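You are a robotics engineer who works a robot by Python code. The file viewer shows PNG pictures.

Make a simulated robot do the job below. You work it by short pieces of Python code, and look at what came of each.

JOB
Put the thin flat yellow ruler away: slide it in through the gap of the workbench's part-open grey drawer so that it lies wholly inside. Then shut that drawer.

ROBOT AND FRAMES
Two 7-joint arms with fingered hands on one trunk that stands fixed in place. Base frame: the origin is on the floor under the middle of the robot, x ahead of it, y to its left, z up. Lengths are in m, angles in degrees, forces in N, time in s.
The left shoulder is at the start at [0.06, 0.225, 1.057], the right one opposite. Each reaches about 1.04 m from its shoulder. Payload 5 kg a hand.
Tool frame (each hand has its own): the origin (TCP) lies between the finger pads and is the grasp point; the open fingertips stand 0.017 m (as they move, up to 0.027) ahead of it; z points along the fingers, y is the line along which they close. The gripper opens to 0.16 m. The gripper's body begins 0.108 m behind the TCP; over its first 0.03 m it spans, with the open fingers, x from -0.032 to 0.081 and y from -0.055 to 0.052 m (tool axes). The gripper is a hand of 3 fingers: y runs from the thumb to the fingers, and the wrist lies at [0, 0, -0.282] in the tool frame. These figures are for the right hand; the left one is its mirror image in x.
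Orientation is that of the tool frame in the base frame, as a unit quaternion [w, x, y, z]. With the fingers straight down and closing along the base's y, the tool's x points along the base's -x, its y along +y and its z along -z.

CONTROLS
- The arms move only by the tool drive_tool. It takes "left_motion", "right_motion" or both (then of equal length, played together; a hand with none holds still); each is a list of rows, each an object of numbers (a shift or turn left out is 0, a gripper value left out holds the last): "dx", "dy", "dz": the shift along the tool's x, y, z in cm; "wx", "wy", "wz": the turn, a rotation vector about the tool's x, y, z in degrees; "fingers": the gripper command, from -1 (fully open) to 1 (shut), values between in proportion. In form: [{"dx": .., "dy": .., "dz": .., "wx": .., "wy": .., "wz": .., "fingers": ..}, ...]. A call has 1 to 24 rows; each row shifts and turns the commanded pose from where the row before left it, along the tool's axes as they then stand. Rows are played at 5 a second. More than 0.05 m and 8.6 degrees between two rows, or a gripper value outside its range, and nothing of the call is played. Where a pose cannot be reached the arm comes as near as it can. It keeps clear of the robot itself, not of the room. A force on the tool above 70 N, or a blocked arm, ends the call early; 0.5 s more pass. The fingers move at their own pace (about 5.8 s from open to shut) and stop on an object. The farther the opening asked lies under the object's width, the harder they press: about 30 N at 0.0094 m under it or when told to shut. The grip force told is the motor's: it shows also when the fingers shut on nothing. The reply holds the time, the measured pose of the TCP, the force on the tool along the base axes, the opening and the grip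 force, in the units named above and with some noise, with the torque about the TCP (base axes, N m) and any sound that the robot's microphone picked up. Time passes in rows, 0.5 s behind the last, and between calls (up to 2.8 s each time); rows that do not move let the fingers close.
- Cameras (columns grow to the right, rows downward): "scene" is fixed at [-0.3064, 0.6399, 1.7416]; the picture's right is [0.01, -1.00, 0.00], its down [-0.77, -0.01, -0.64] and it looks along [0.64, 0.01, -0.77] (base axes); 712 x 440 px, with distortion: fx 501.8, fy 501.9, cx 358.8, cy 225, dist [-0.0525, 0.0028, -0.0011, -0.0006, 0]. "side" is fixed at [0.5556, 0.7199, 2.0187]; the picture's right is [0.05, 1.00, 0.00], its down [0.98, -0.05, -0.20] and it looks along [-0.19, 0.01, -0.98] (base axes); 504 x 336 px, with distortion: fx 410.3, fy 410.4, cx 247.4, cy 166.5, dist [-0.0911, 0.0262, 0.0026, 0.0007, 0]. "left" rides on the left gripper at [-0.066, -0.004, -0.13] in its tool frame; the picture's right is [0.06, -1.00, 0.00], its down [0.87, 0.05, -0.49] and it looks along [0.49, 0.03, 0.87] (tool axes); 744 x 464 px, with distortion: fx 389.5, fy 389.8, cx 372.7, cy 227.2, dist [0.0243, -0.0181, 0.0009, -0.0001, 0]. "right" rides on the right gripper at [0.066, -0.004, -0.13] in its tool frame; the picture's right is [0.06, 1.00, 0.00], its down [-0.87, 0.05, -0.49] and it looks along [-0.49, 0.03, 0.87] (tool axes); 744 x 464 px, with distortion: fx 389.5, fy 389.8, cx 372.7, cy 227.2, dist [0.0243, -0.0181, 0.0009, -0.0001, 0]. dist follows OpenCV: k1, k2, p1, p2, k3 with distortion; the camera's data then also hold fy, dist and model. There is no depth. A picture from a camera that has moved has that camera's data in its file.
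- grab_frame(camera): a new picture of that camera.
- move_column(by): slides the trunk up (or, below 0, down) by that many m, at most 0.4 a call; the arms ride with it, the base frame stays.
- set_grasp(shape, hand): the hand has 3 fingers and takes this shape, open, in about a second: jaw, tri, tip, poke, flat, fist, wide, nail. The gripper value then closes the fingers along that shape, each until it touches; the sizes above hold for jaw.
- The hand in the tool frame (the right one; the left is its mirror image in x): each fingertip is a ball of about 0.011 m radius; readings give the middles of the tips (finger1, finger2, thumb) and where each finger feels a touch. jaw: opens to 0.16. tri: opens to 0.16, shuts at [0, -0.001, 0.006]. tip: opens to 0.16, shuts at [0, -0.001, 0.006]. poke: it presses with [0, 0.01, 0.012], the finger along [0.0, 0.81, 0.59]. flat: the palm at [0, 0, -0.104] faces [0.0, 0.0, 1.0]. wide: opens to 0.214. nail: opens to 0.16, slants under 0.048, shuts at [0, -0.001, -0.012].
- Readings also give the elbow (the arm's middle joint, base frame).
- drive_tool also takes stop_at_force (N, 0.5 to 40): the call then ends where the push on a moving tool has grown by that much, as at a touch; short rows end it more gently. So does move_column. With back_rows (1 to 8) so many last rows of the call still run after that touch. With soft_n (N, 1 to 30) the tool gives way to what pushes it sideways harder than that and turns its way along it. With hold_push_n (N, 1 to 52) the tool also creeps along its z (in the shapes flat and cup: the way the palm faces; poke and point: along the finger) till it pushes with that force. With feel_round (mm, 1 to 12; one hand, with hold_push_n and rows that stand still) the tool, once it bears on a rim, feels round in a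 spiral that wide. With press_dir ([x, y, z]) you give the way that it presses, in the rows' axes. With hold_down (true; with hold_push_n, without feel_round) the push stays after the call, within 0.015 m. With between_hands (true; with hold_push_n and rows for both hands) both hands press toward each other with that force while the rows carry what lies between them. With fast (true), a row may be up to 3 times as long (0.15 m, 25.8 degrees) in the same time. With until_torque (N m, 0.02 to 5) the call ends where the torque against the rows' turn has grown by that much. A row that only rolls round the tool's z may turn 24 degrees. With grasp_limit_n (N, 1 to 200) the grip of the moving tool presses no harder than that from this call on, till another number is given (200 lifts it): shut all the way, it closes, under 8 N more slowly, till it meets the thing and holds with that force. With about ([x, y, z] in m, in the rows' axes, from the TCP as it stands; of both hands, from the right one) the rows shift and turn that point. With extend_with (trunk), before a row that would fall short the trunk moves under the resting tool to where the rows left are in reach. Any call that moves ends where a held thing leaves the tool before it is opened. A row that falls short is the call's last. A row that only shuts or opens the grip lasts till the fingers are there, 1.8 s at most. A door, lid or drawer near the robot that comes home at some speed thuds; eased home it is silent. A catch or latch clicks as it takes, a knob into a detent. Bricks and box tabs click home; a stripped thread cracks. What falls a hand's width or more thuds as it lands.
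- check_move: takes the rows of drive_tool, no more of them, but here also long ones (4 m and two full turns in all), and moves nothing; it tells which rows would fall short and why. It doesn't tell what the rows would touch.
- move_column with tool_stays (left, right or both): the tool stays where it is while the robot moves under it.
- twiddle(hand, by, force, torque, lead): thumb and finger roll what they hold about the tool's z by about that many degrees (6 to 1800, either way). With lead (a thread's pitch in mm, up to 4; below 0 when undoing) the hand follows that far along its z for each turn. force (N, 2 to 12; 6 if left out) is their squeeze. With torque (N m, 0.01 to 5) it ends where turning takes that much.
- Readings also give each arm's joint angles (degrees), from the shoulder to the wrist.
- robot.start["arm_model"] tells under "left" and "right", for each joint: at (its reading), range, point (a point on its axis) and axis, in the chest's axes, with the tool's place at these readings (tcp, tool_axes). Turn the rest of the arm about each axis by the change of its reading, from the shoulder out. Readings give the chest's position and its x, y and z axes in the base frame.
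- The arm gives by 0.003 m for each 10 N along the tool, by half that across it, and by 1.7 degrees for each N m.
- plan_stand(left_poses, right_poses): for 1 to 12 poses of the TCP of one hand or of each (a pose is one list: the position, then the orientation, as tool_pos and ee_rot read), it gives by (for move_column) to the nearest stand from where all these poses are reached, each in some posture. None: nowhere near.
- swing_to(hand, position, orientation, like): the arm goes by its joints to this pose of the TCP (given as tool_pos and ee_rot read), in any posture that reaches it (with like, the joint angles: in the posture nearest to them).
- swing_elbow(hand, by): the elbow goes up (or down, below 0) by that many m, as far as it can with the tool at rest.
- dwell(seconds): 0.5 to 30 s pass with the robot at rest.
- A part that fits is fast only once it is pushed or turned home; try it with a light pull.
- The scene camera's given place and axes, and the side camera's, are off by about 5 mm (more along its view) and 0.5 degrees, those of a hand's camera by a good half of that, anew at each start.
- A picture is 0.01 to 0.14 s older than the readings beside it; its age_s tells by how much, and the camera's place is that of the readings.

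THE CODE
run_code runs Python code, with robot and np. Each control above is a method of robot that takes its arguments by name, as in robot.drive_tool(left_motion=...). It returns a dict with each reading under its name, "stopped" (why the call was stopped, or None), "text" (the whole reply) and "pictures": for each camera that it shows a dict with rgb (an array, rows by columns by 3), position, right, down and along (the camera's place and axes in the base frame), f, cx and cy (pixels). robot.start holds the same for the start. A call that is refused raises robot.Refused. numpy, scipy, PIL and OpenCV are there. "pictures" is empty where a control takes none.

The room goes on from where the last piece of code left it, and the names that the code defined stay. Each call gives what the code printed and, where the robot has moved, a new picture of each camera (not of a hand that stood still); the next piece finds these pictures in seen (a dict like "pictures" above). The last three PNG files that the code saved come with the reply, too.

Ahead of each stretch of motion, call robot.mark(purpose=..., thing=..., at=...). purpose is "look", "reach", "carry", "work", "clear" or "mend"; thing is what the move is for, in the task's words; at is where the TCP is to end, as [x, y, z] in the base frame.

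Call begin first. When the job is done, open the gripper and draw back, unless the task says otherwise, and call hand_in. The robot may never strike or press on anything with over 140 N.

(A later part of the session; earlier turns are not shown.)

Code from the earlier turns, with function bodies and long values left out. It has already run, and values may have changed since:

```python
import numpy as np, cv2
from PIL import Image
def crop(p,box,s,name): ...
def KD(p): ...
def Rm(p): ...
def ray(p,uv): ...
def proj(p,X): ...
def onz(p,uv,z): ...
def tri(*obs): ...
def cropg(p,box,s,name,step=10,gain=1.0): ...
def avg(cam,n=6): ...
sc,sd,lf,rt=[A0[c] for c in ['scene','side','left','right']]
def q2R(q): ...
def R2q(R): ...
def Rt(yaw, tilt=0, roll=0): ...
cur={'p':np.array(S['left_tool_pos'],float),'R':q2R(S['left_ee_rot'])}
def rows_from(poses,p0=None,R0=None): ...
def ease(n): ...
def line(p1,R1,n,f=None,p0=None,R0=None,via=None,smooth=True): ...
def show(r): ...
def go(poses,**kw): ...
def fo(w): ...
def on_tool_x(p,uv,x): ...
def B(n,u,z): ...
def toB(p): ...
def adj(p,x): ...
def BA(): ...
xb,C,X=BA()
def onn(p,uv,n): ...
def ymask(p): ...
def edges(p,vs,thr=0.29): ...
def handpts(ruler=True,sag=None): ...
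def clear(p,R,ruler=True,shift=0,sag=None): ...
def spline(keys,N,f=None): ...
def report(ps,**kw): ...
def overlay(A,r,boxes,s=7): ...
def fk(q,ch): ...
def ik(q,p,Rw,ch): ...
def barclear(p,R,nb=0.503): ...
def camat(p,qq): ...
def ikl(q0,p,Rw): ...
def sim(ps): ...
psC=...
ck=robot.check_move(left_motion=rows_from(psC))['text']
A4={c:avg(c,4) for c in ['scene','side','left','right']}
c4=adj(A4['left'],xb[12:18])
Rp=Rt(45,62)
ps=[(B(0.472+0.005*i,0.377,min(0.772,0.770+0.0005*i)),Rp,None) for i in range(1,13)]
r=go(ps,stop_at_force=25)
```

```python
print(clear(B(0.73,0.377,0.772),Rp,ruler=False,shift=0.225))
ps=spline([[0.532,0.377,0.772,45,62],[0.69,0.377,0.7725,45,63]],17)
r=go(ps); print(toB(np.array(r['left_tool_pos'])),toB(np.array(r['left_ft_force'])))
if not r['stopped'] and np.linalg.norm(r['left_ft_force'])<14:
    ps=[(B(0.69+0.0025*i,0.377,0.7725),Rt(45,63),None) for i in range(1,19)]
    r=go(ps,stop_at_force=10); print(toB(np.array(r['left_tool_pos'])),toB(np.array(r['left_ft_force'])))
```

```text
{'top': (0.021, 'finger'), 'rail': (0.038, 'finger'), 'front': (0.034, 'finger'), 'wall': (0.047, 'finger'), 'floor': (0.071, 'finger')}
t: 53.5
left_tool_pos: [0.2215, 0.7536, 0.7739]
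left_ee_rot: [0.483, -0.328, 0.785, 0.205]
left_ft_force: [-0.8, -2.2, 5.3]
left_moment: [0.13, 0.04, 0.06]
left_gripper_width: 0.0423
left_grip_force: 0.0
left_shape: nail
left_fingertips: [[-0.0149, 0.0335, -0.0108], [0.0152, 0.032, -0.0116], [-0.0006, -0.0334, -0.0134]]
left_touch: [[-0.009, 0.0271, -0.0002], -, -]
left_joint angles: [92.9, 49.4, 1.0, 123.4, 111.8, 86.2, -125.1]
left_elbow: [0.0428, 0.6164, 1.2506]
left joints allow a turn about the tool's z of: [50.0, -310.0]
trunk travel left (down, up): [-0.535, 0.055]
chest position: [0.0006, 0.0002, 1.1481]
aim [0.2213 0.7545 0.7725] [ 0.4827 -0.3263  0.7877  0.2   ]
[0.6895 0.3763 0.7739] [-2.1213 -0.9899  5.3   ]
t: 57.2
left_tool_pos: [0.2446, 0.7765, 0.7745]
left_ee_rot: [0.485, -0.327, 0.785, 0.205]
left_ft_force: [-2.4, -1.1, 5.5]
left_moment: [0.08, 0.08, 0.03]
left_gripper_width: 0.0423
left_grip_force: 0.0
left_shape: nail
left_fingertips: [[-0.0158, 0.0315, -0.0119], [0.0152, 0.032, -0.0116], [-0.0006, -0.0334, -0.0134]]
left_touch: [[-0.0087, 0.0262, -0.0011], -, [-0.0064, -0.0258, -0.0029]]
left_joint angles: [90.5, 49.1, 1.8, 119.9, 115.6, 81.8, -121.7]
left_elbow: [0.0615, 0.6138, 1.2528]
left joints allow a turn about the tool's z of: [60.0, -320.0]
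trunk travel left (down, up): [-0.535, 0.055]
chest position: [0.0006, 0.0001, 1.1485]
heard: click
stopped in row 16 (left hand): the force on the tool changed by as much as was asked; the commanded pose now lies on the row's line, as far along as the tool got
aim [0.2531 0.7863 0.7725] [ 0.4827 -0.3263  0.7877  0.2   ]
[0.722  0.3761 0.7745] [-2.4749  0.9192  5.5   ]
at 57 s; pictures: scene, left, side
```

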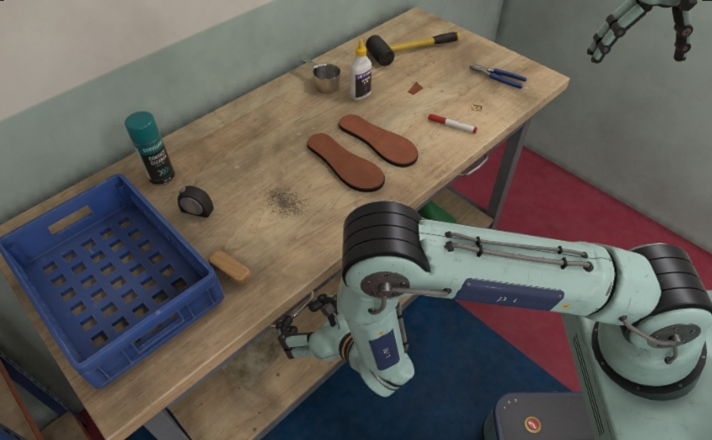

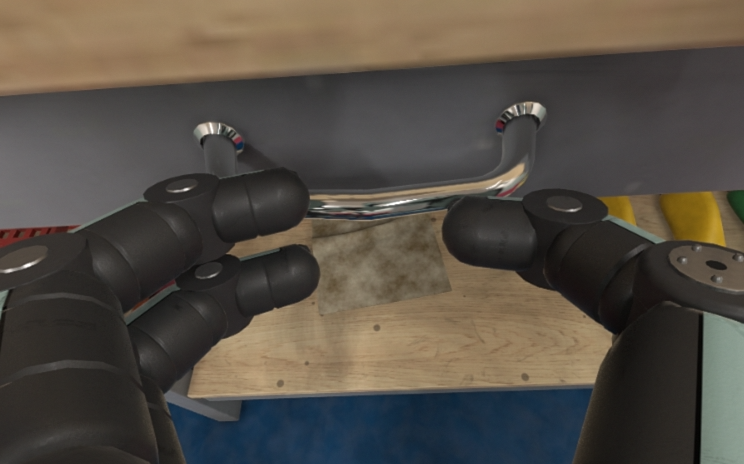

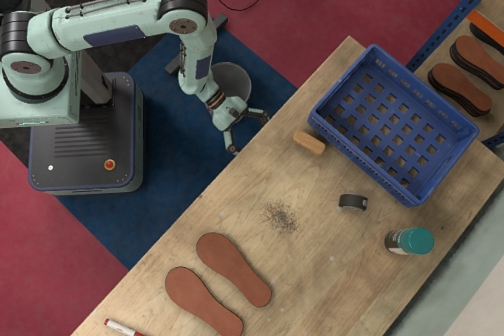

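```python
pe=B(0.60,0.385,0.81)
robot.mark(purpose="clear",thing="grey drawer",at=[float(v) for v in pe])
ps=spline([list(toB(cur['p']))+[45,63],[0.60,0.385,0.81,45,60]],20)
ps=[(p,R,-1 if toB(p)[0]<0.70 else None) for p,R,_ in ps]
r=go(ps,grasp_limit_n=200)
A5={c:avg(c,4) for c in ['scene','side','left']}
cropg(A5['left'],(0,0,744,464),2,'a.png',step=50,gain=1.4)
cropg(A5['scene'],(120,200,440,440),4,'b.png',step=20,gain=1.6)
```

```text
t: 61.6
left_tool_pos: [0.1498, 0.6956, 0.808]
left_ee_rot: [0.46, -0.33, 0.803, 0.187]
left_ft_force: [0.3, 0.6, 0.3]
left_moment: [0.02, -0.02, 0.01]
left_gripper_width: 0.1599
left_grip_force: 0.0
left_shape: nail
left_fingertips: [[-0.0143, 0.0903, 0.0059], [0.0148, 0.0913, 0.0057], [0.0003, -0.0916, 0.0051]]
left_joint angles: [100.9, 42.9, -2.7, 133.9, 100.6, 87.9, -126.3]
left_elbow: [0.0037, 0.5961, 1.2988]
left joints allow a turn about the tool's z of: [40.0, -300.0]
trunk travel left (down, up): [-0.535, 0.055]
chest position: [-0.0003, 0.0007, 1.1501]
aim [0.152  0.6965 0.81  ] [ 0.4619 -0.3314  0.8001  0.1913]
at 62 s; pictures: scene, left, side, a.png, b.png
```

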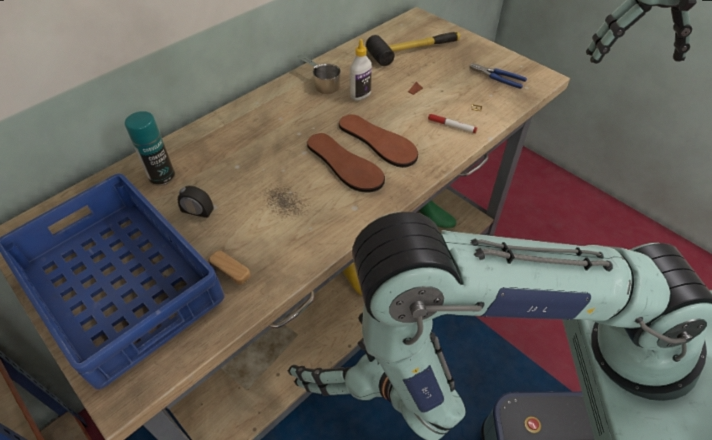

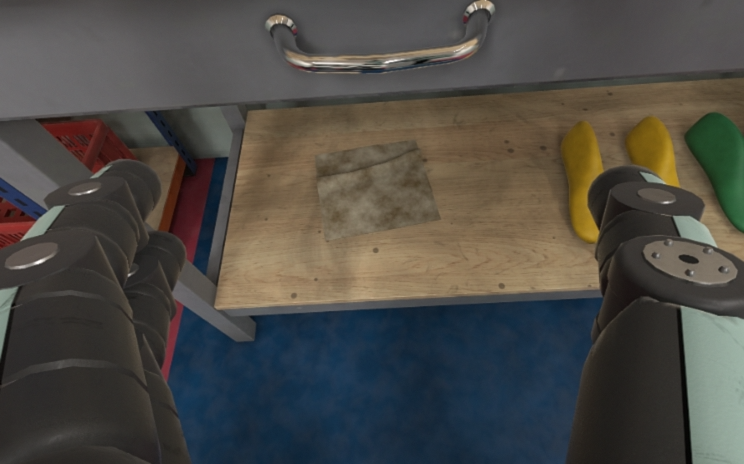

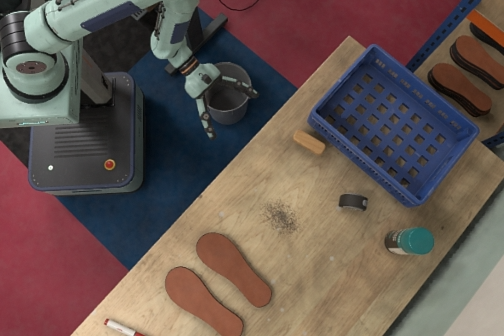

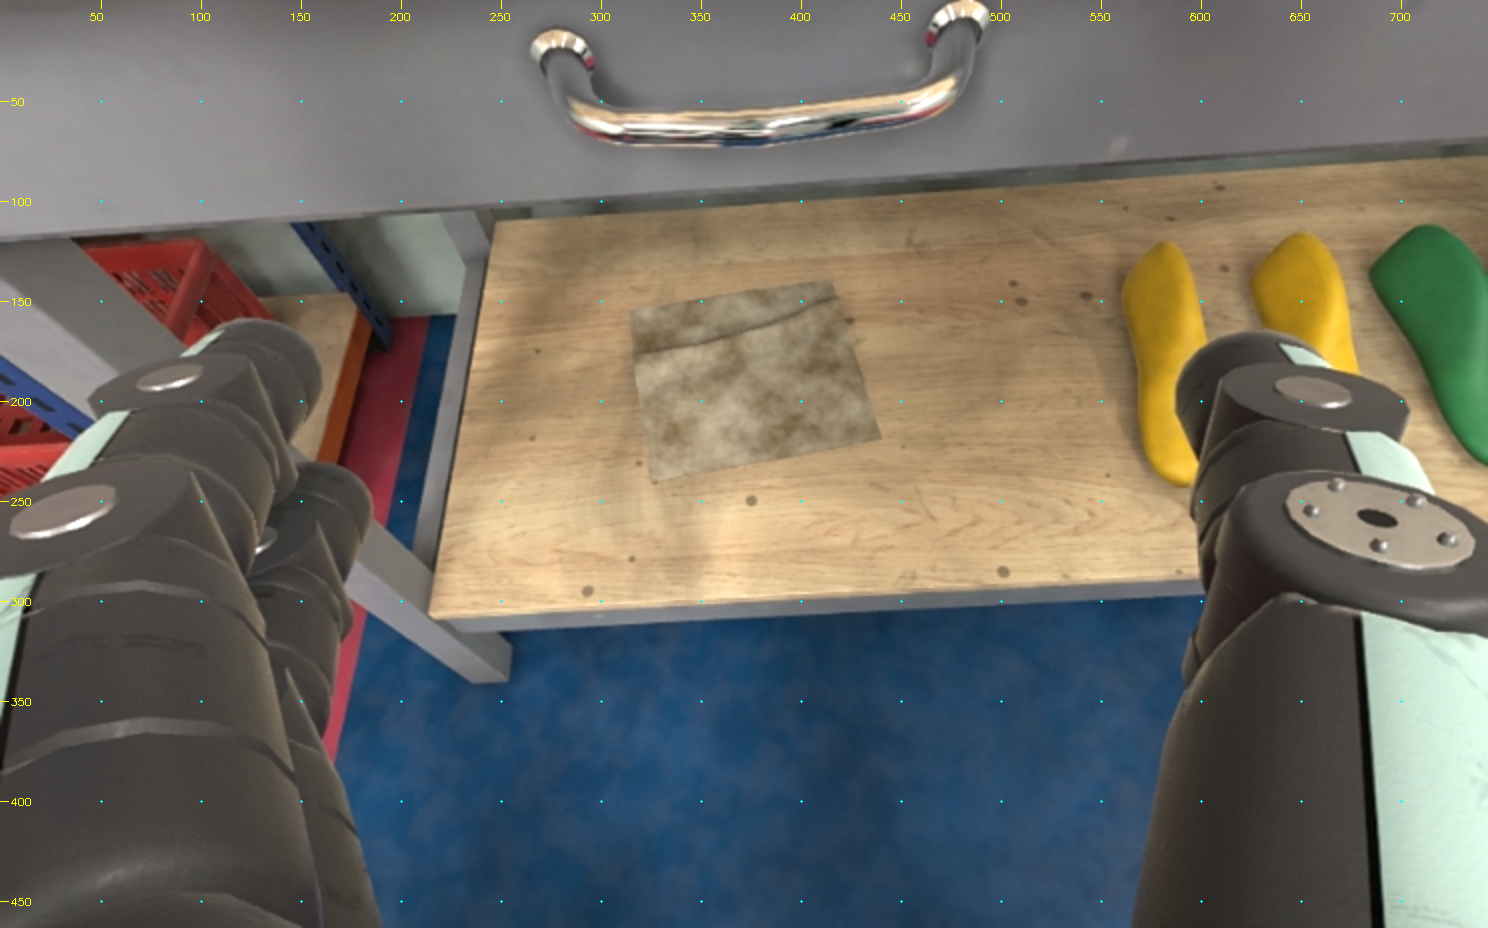

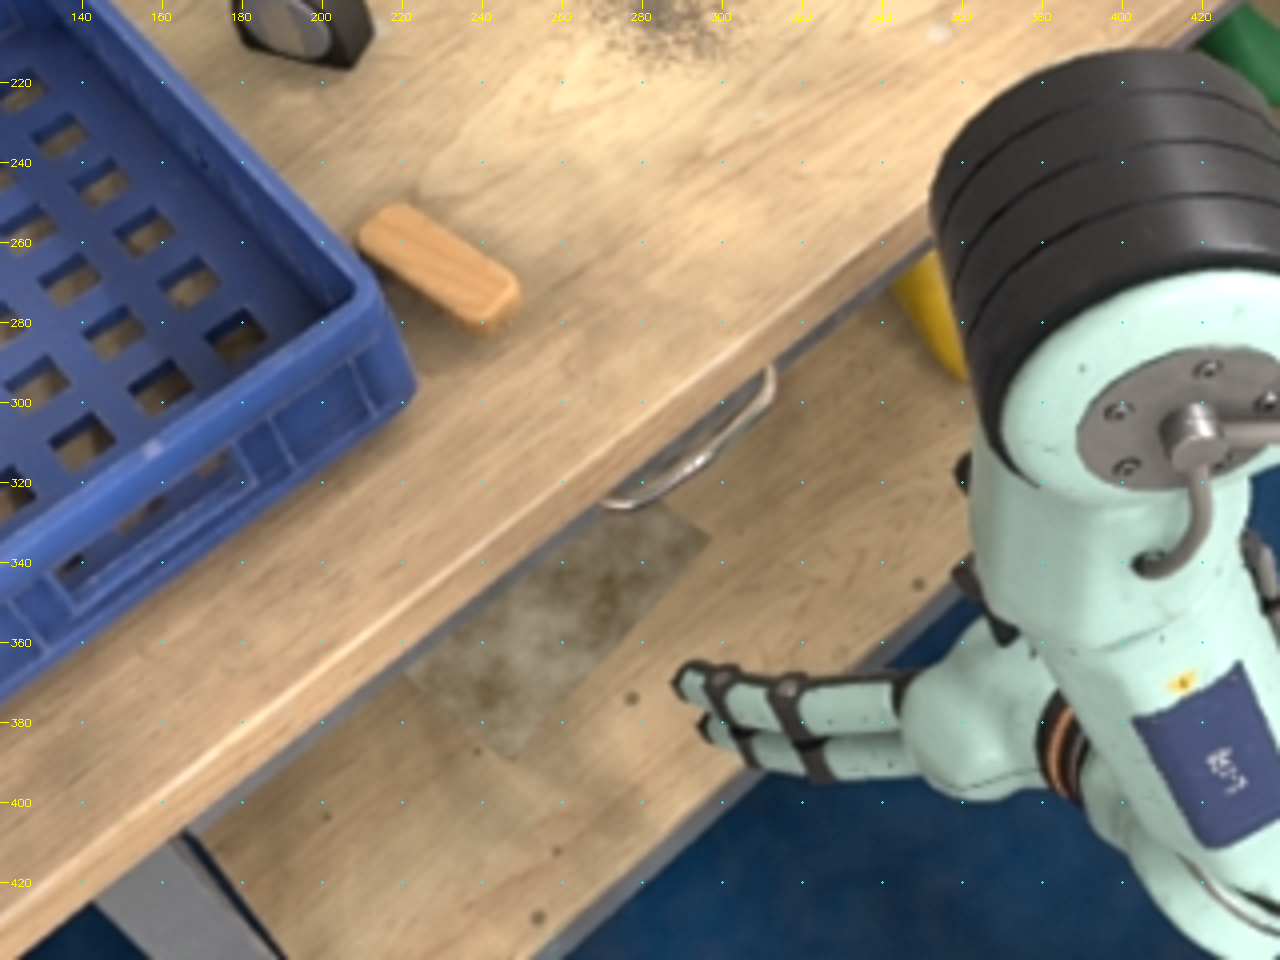

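```python
c5=adj(A5['left'],xb[12:18])
print('bar',toB(onz(C['sc'],(296,313),0.777)),'neighbour',toB(onz(C['sc'],(478,166),0.777)))
print('front bottom',[toB(onz(C['sc'],uv,0.7215))[0].round(4) for uv in [(168,408),(221,368),(342,273)]],'neighbour',[toB(onz(C['sc'],uv,0.7215))[0].round(4) for uv in [(420,208),(506,139)]])
print('hand cam',[toB(onz(c5,uv,0.7215))[0].round(4) for uv in [(20,120),(400,94),(740,69)]])
```

```text
bar [0.7252 0.3782 0.777 ] neighbour [ 0.7264 -0.2851  0.777 ]
front bottom [np.float64(0.7666), np.float64(0.7629), np.float64(0.76)] neighbour [np.float64(0.7661), np.float64(0.7666)]
hand cam [np.float64(0.7613), np.float64(0.7633), np.float64(0.7665)]
at 62 s; pictures: none, as the robot has not moved
```

```python
from scipy.ndimage import map_coordinates
us=np.arange(0.70,-0.62,-0.001); ns=np.arange(0.80,0.73,-0.00025)
G=np.array([B(n,u,0.7215) for n in ns for u in us]); uv=proj(C['sc'],G)
img=np.stack([map_coordinates(A5['scene']['rgb'][...,k].astype(float),[uv[:,1],uv[:,0]],order=1) for k in range(3)],-1).reshape(len(ns),len(us),3)
o=np.clip(img*2,0,255).astype(np.uint8).copy(); i=np.argmin(abs(ns-0.766)); o[i,::6]=(0,255,255)
Image.fromarray(o).save('a.png')
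```

```text
at 62 s; pictures: a.png
```

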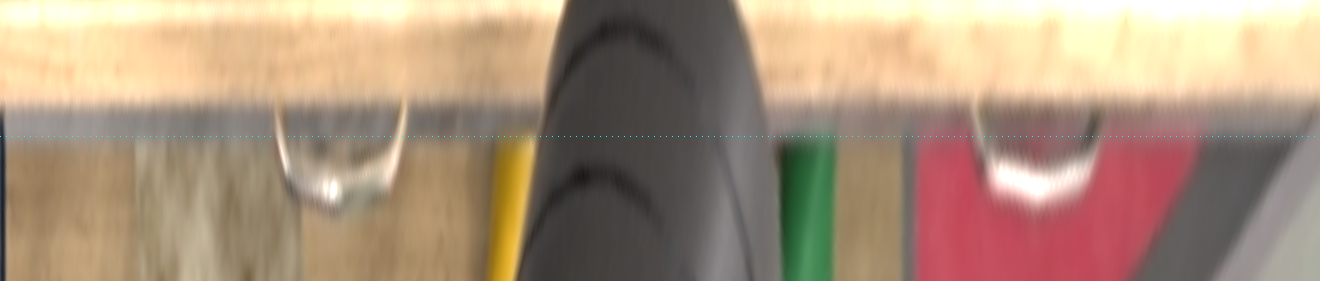

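Request:
hand_in()

```text
Handed in.
```

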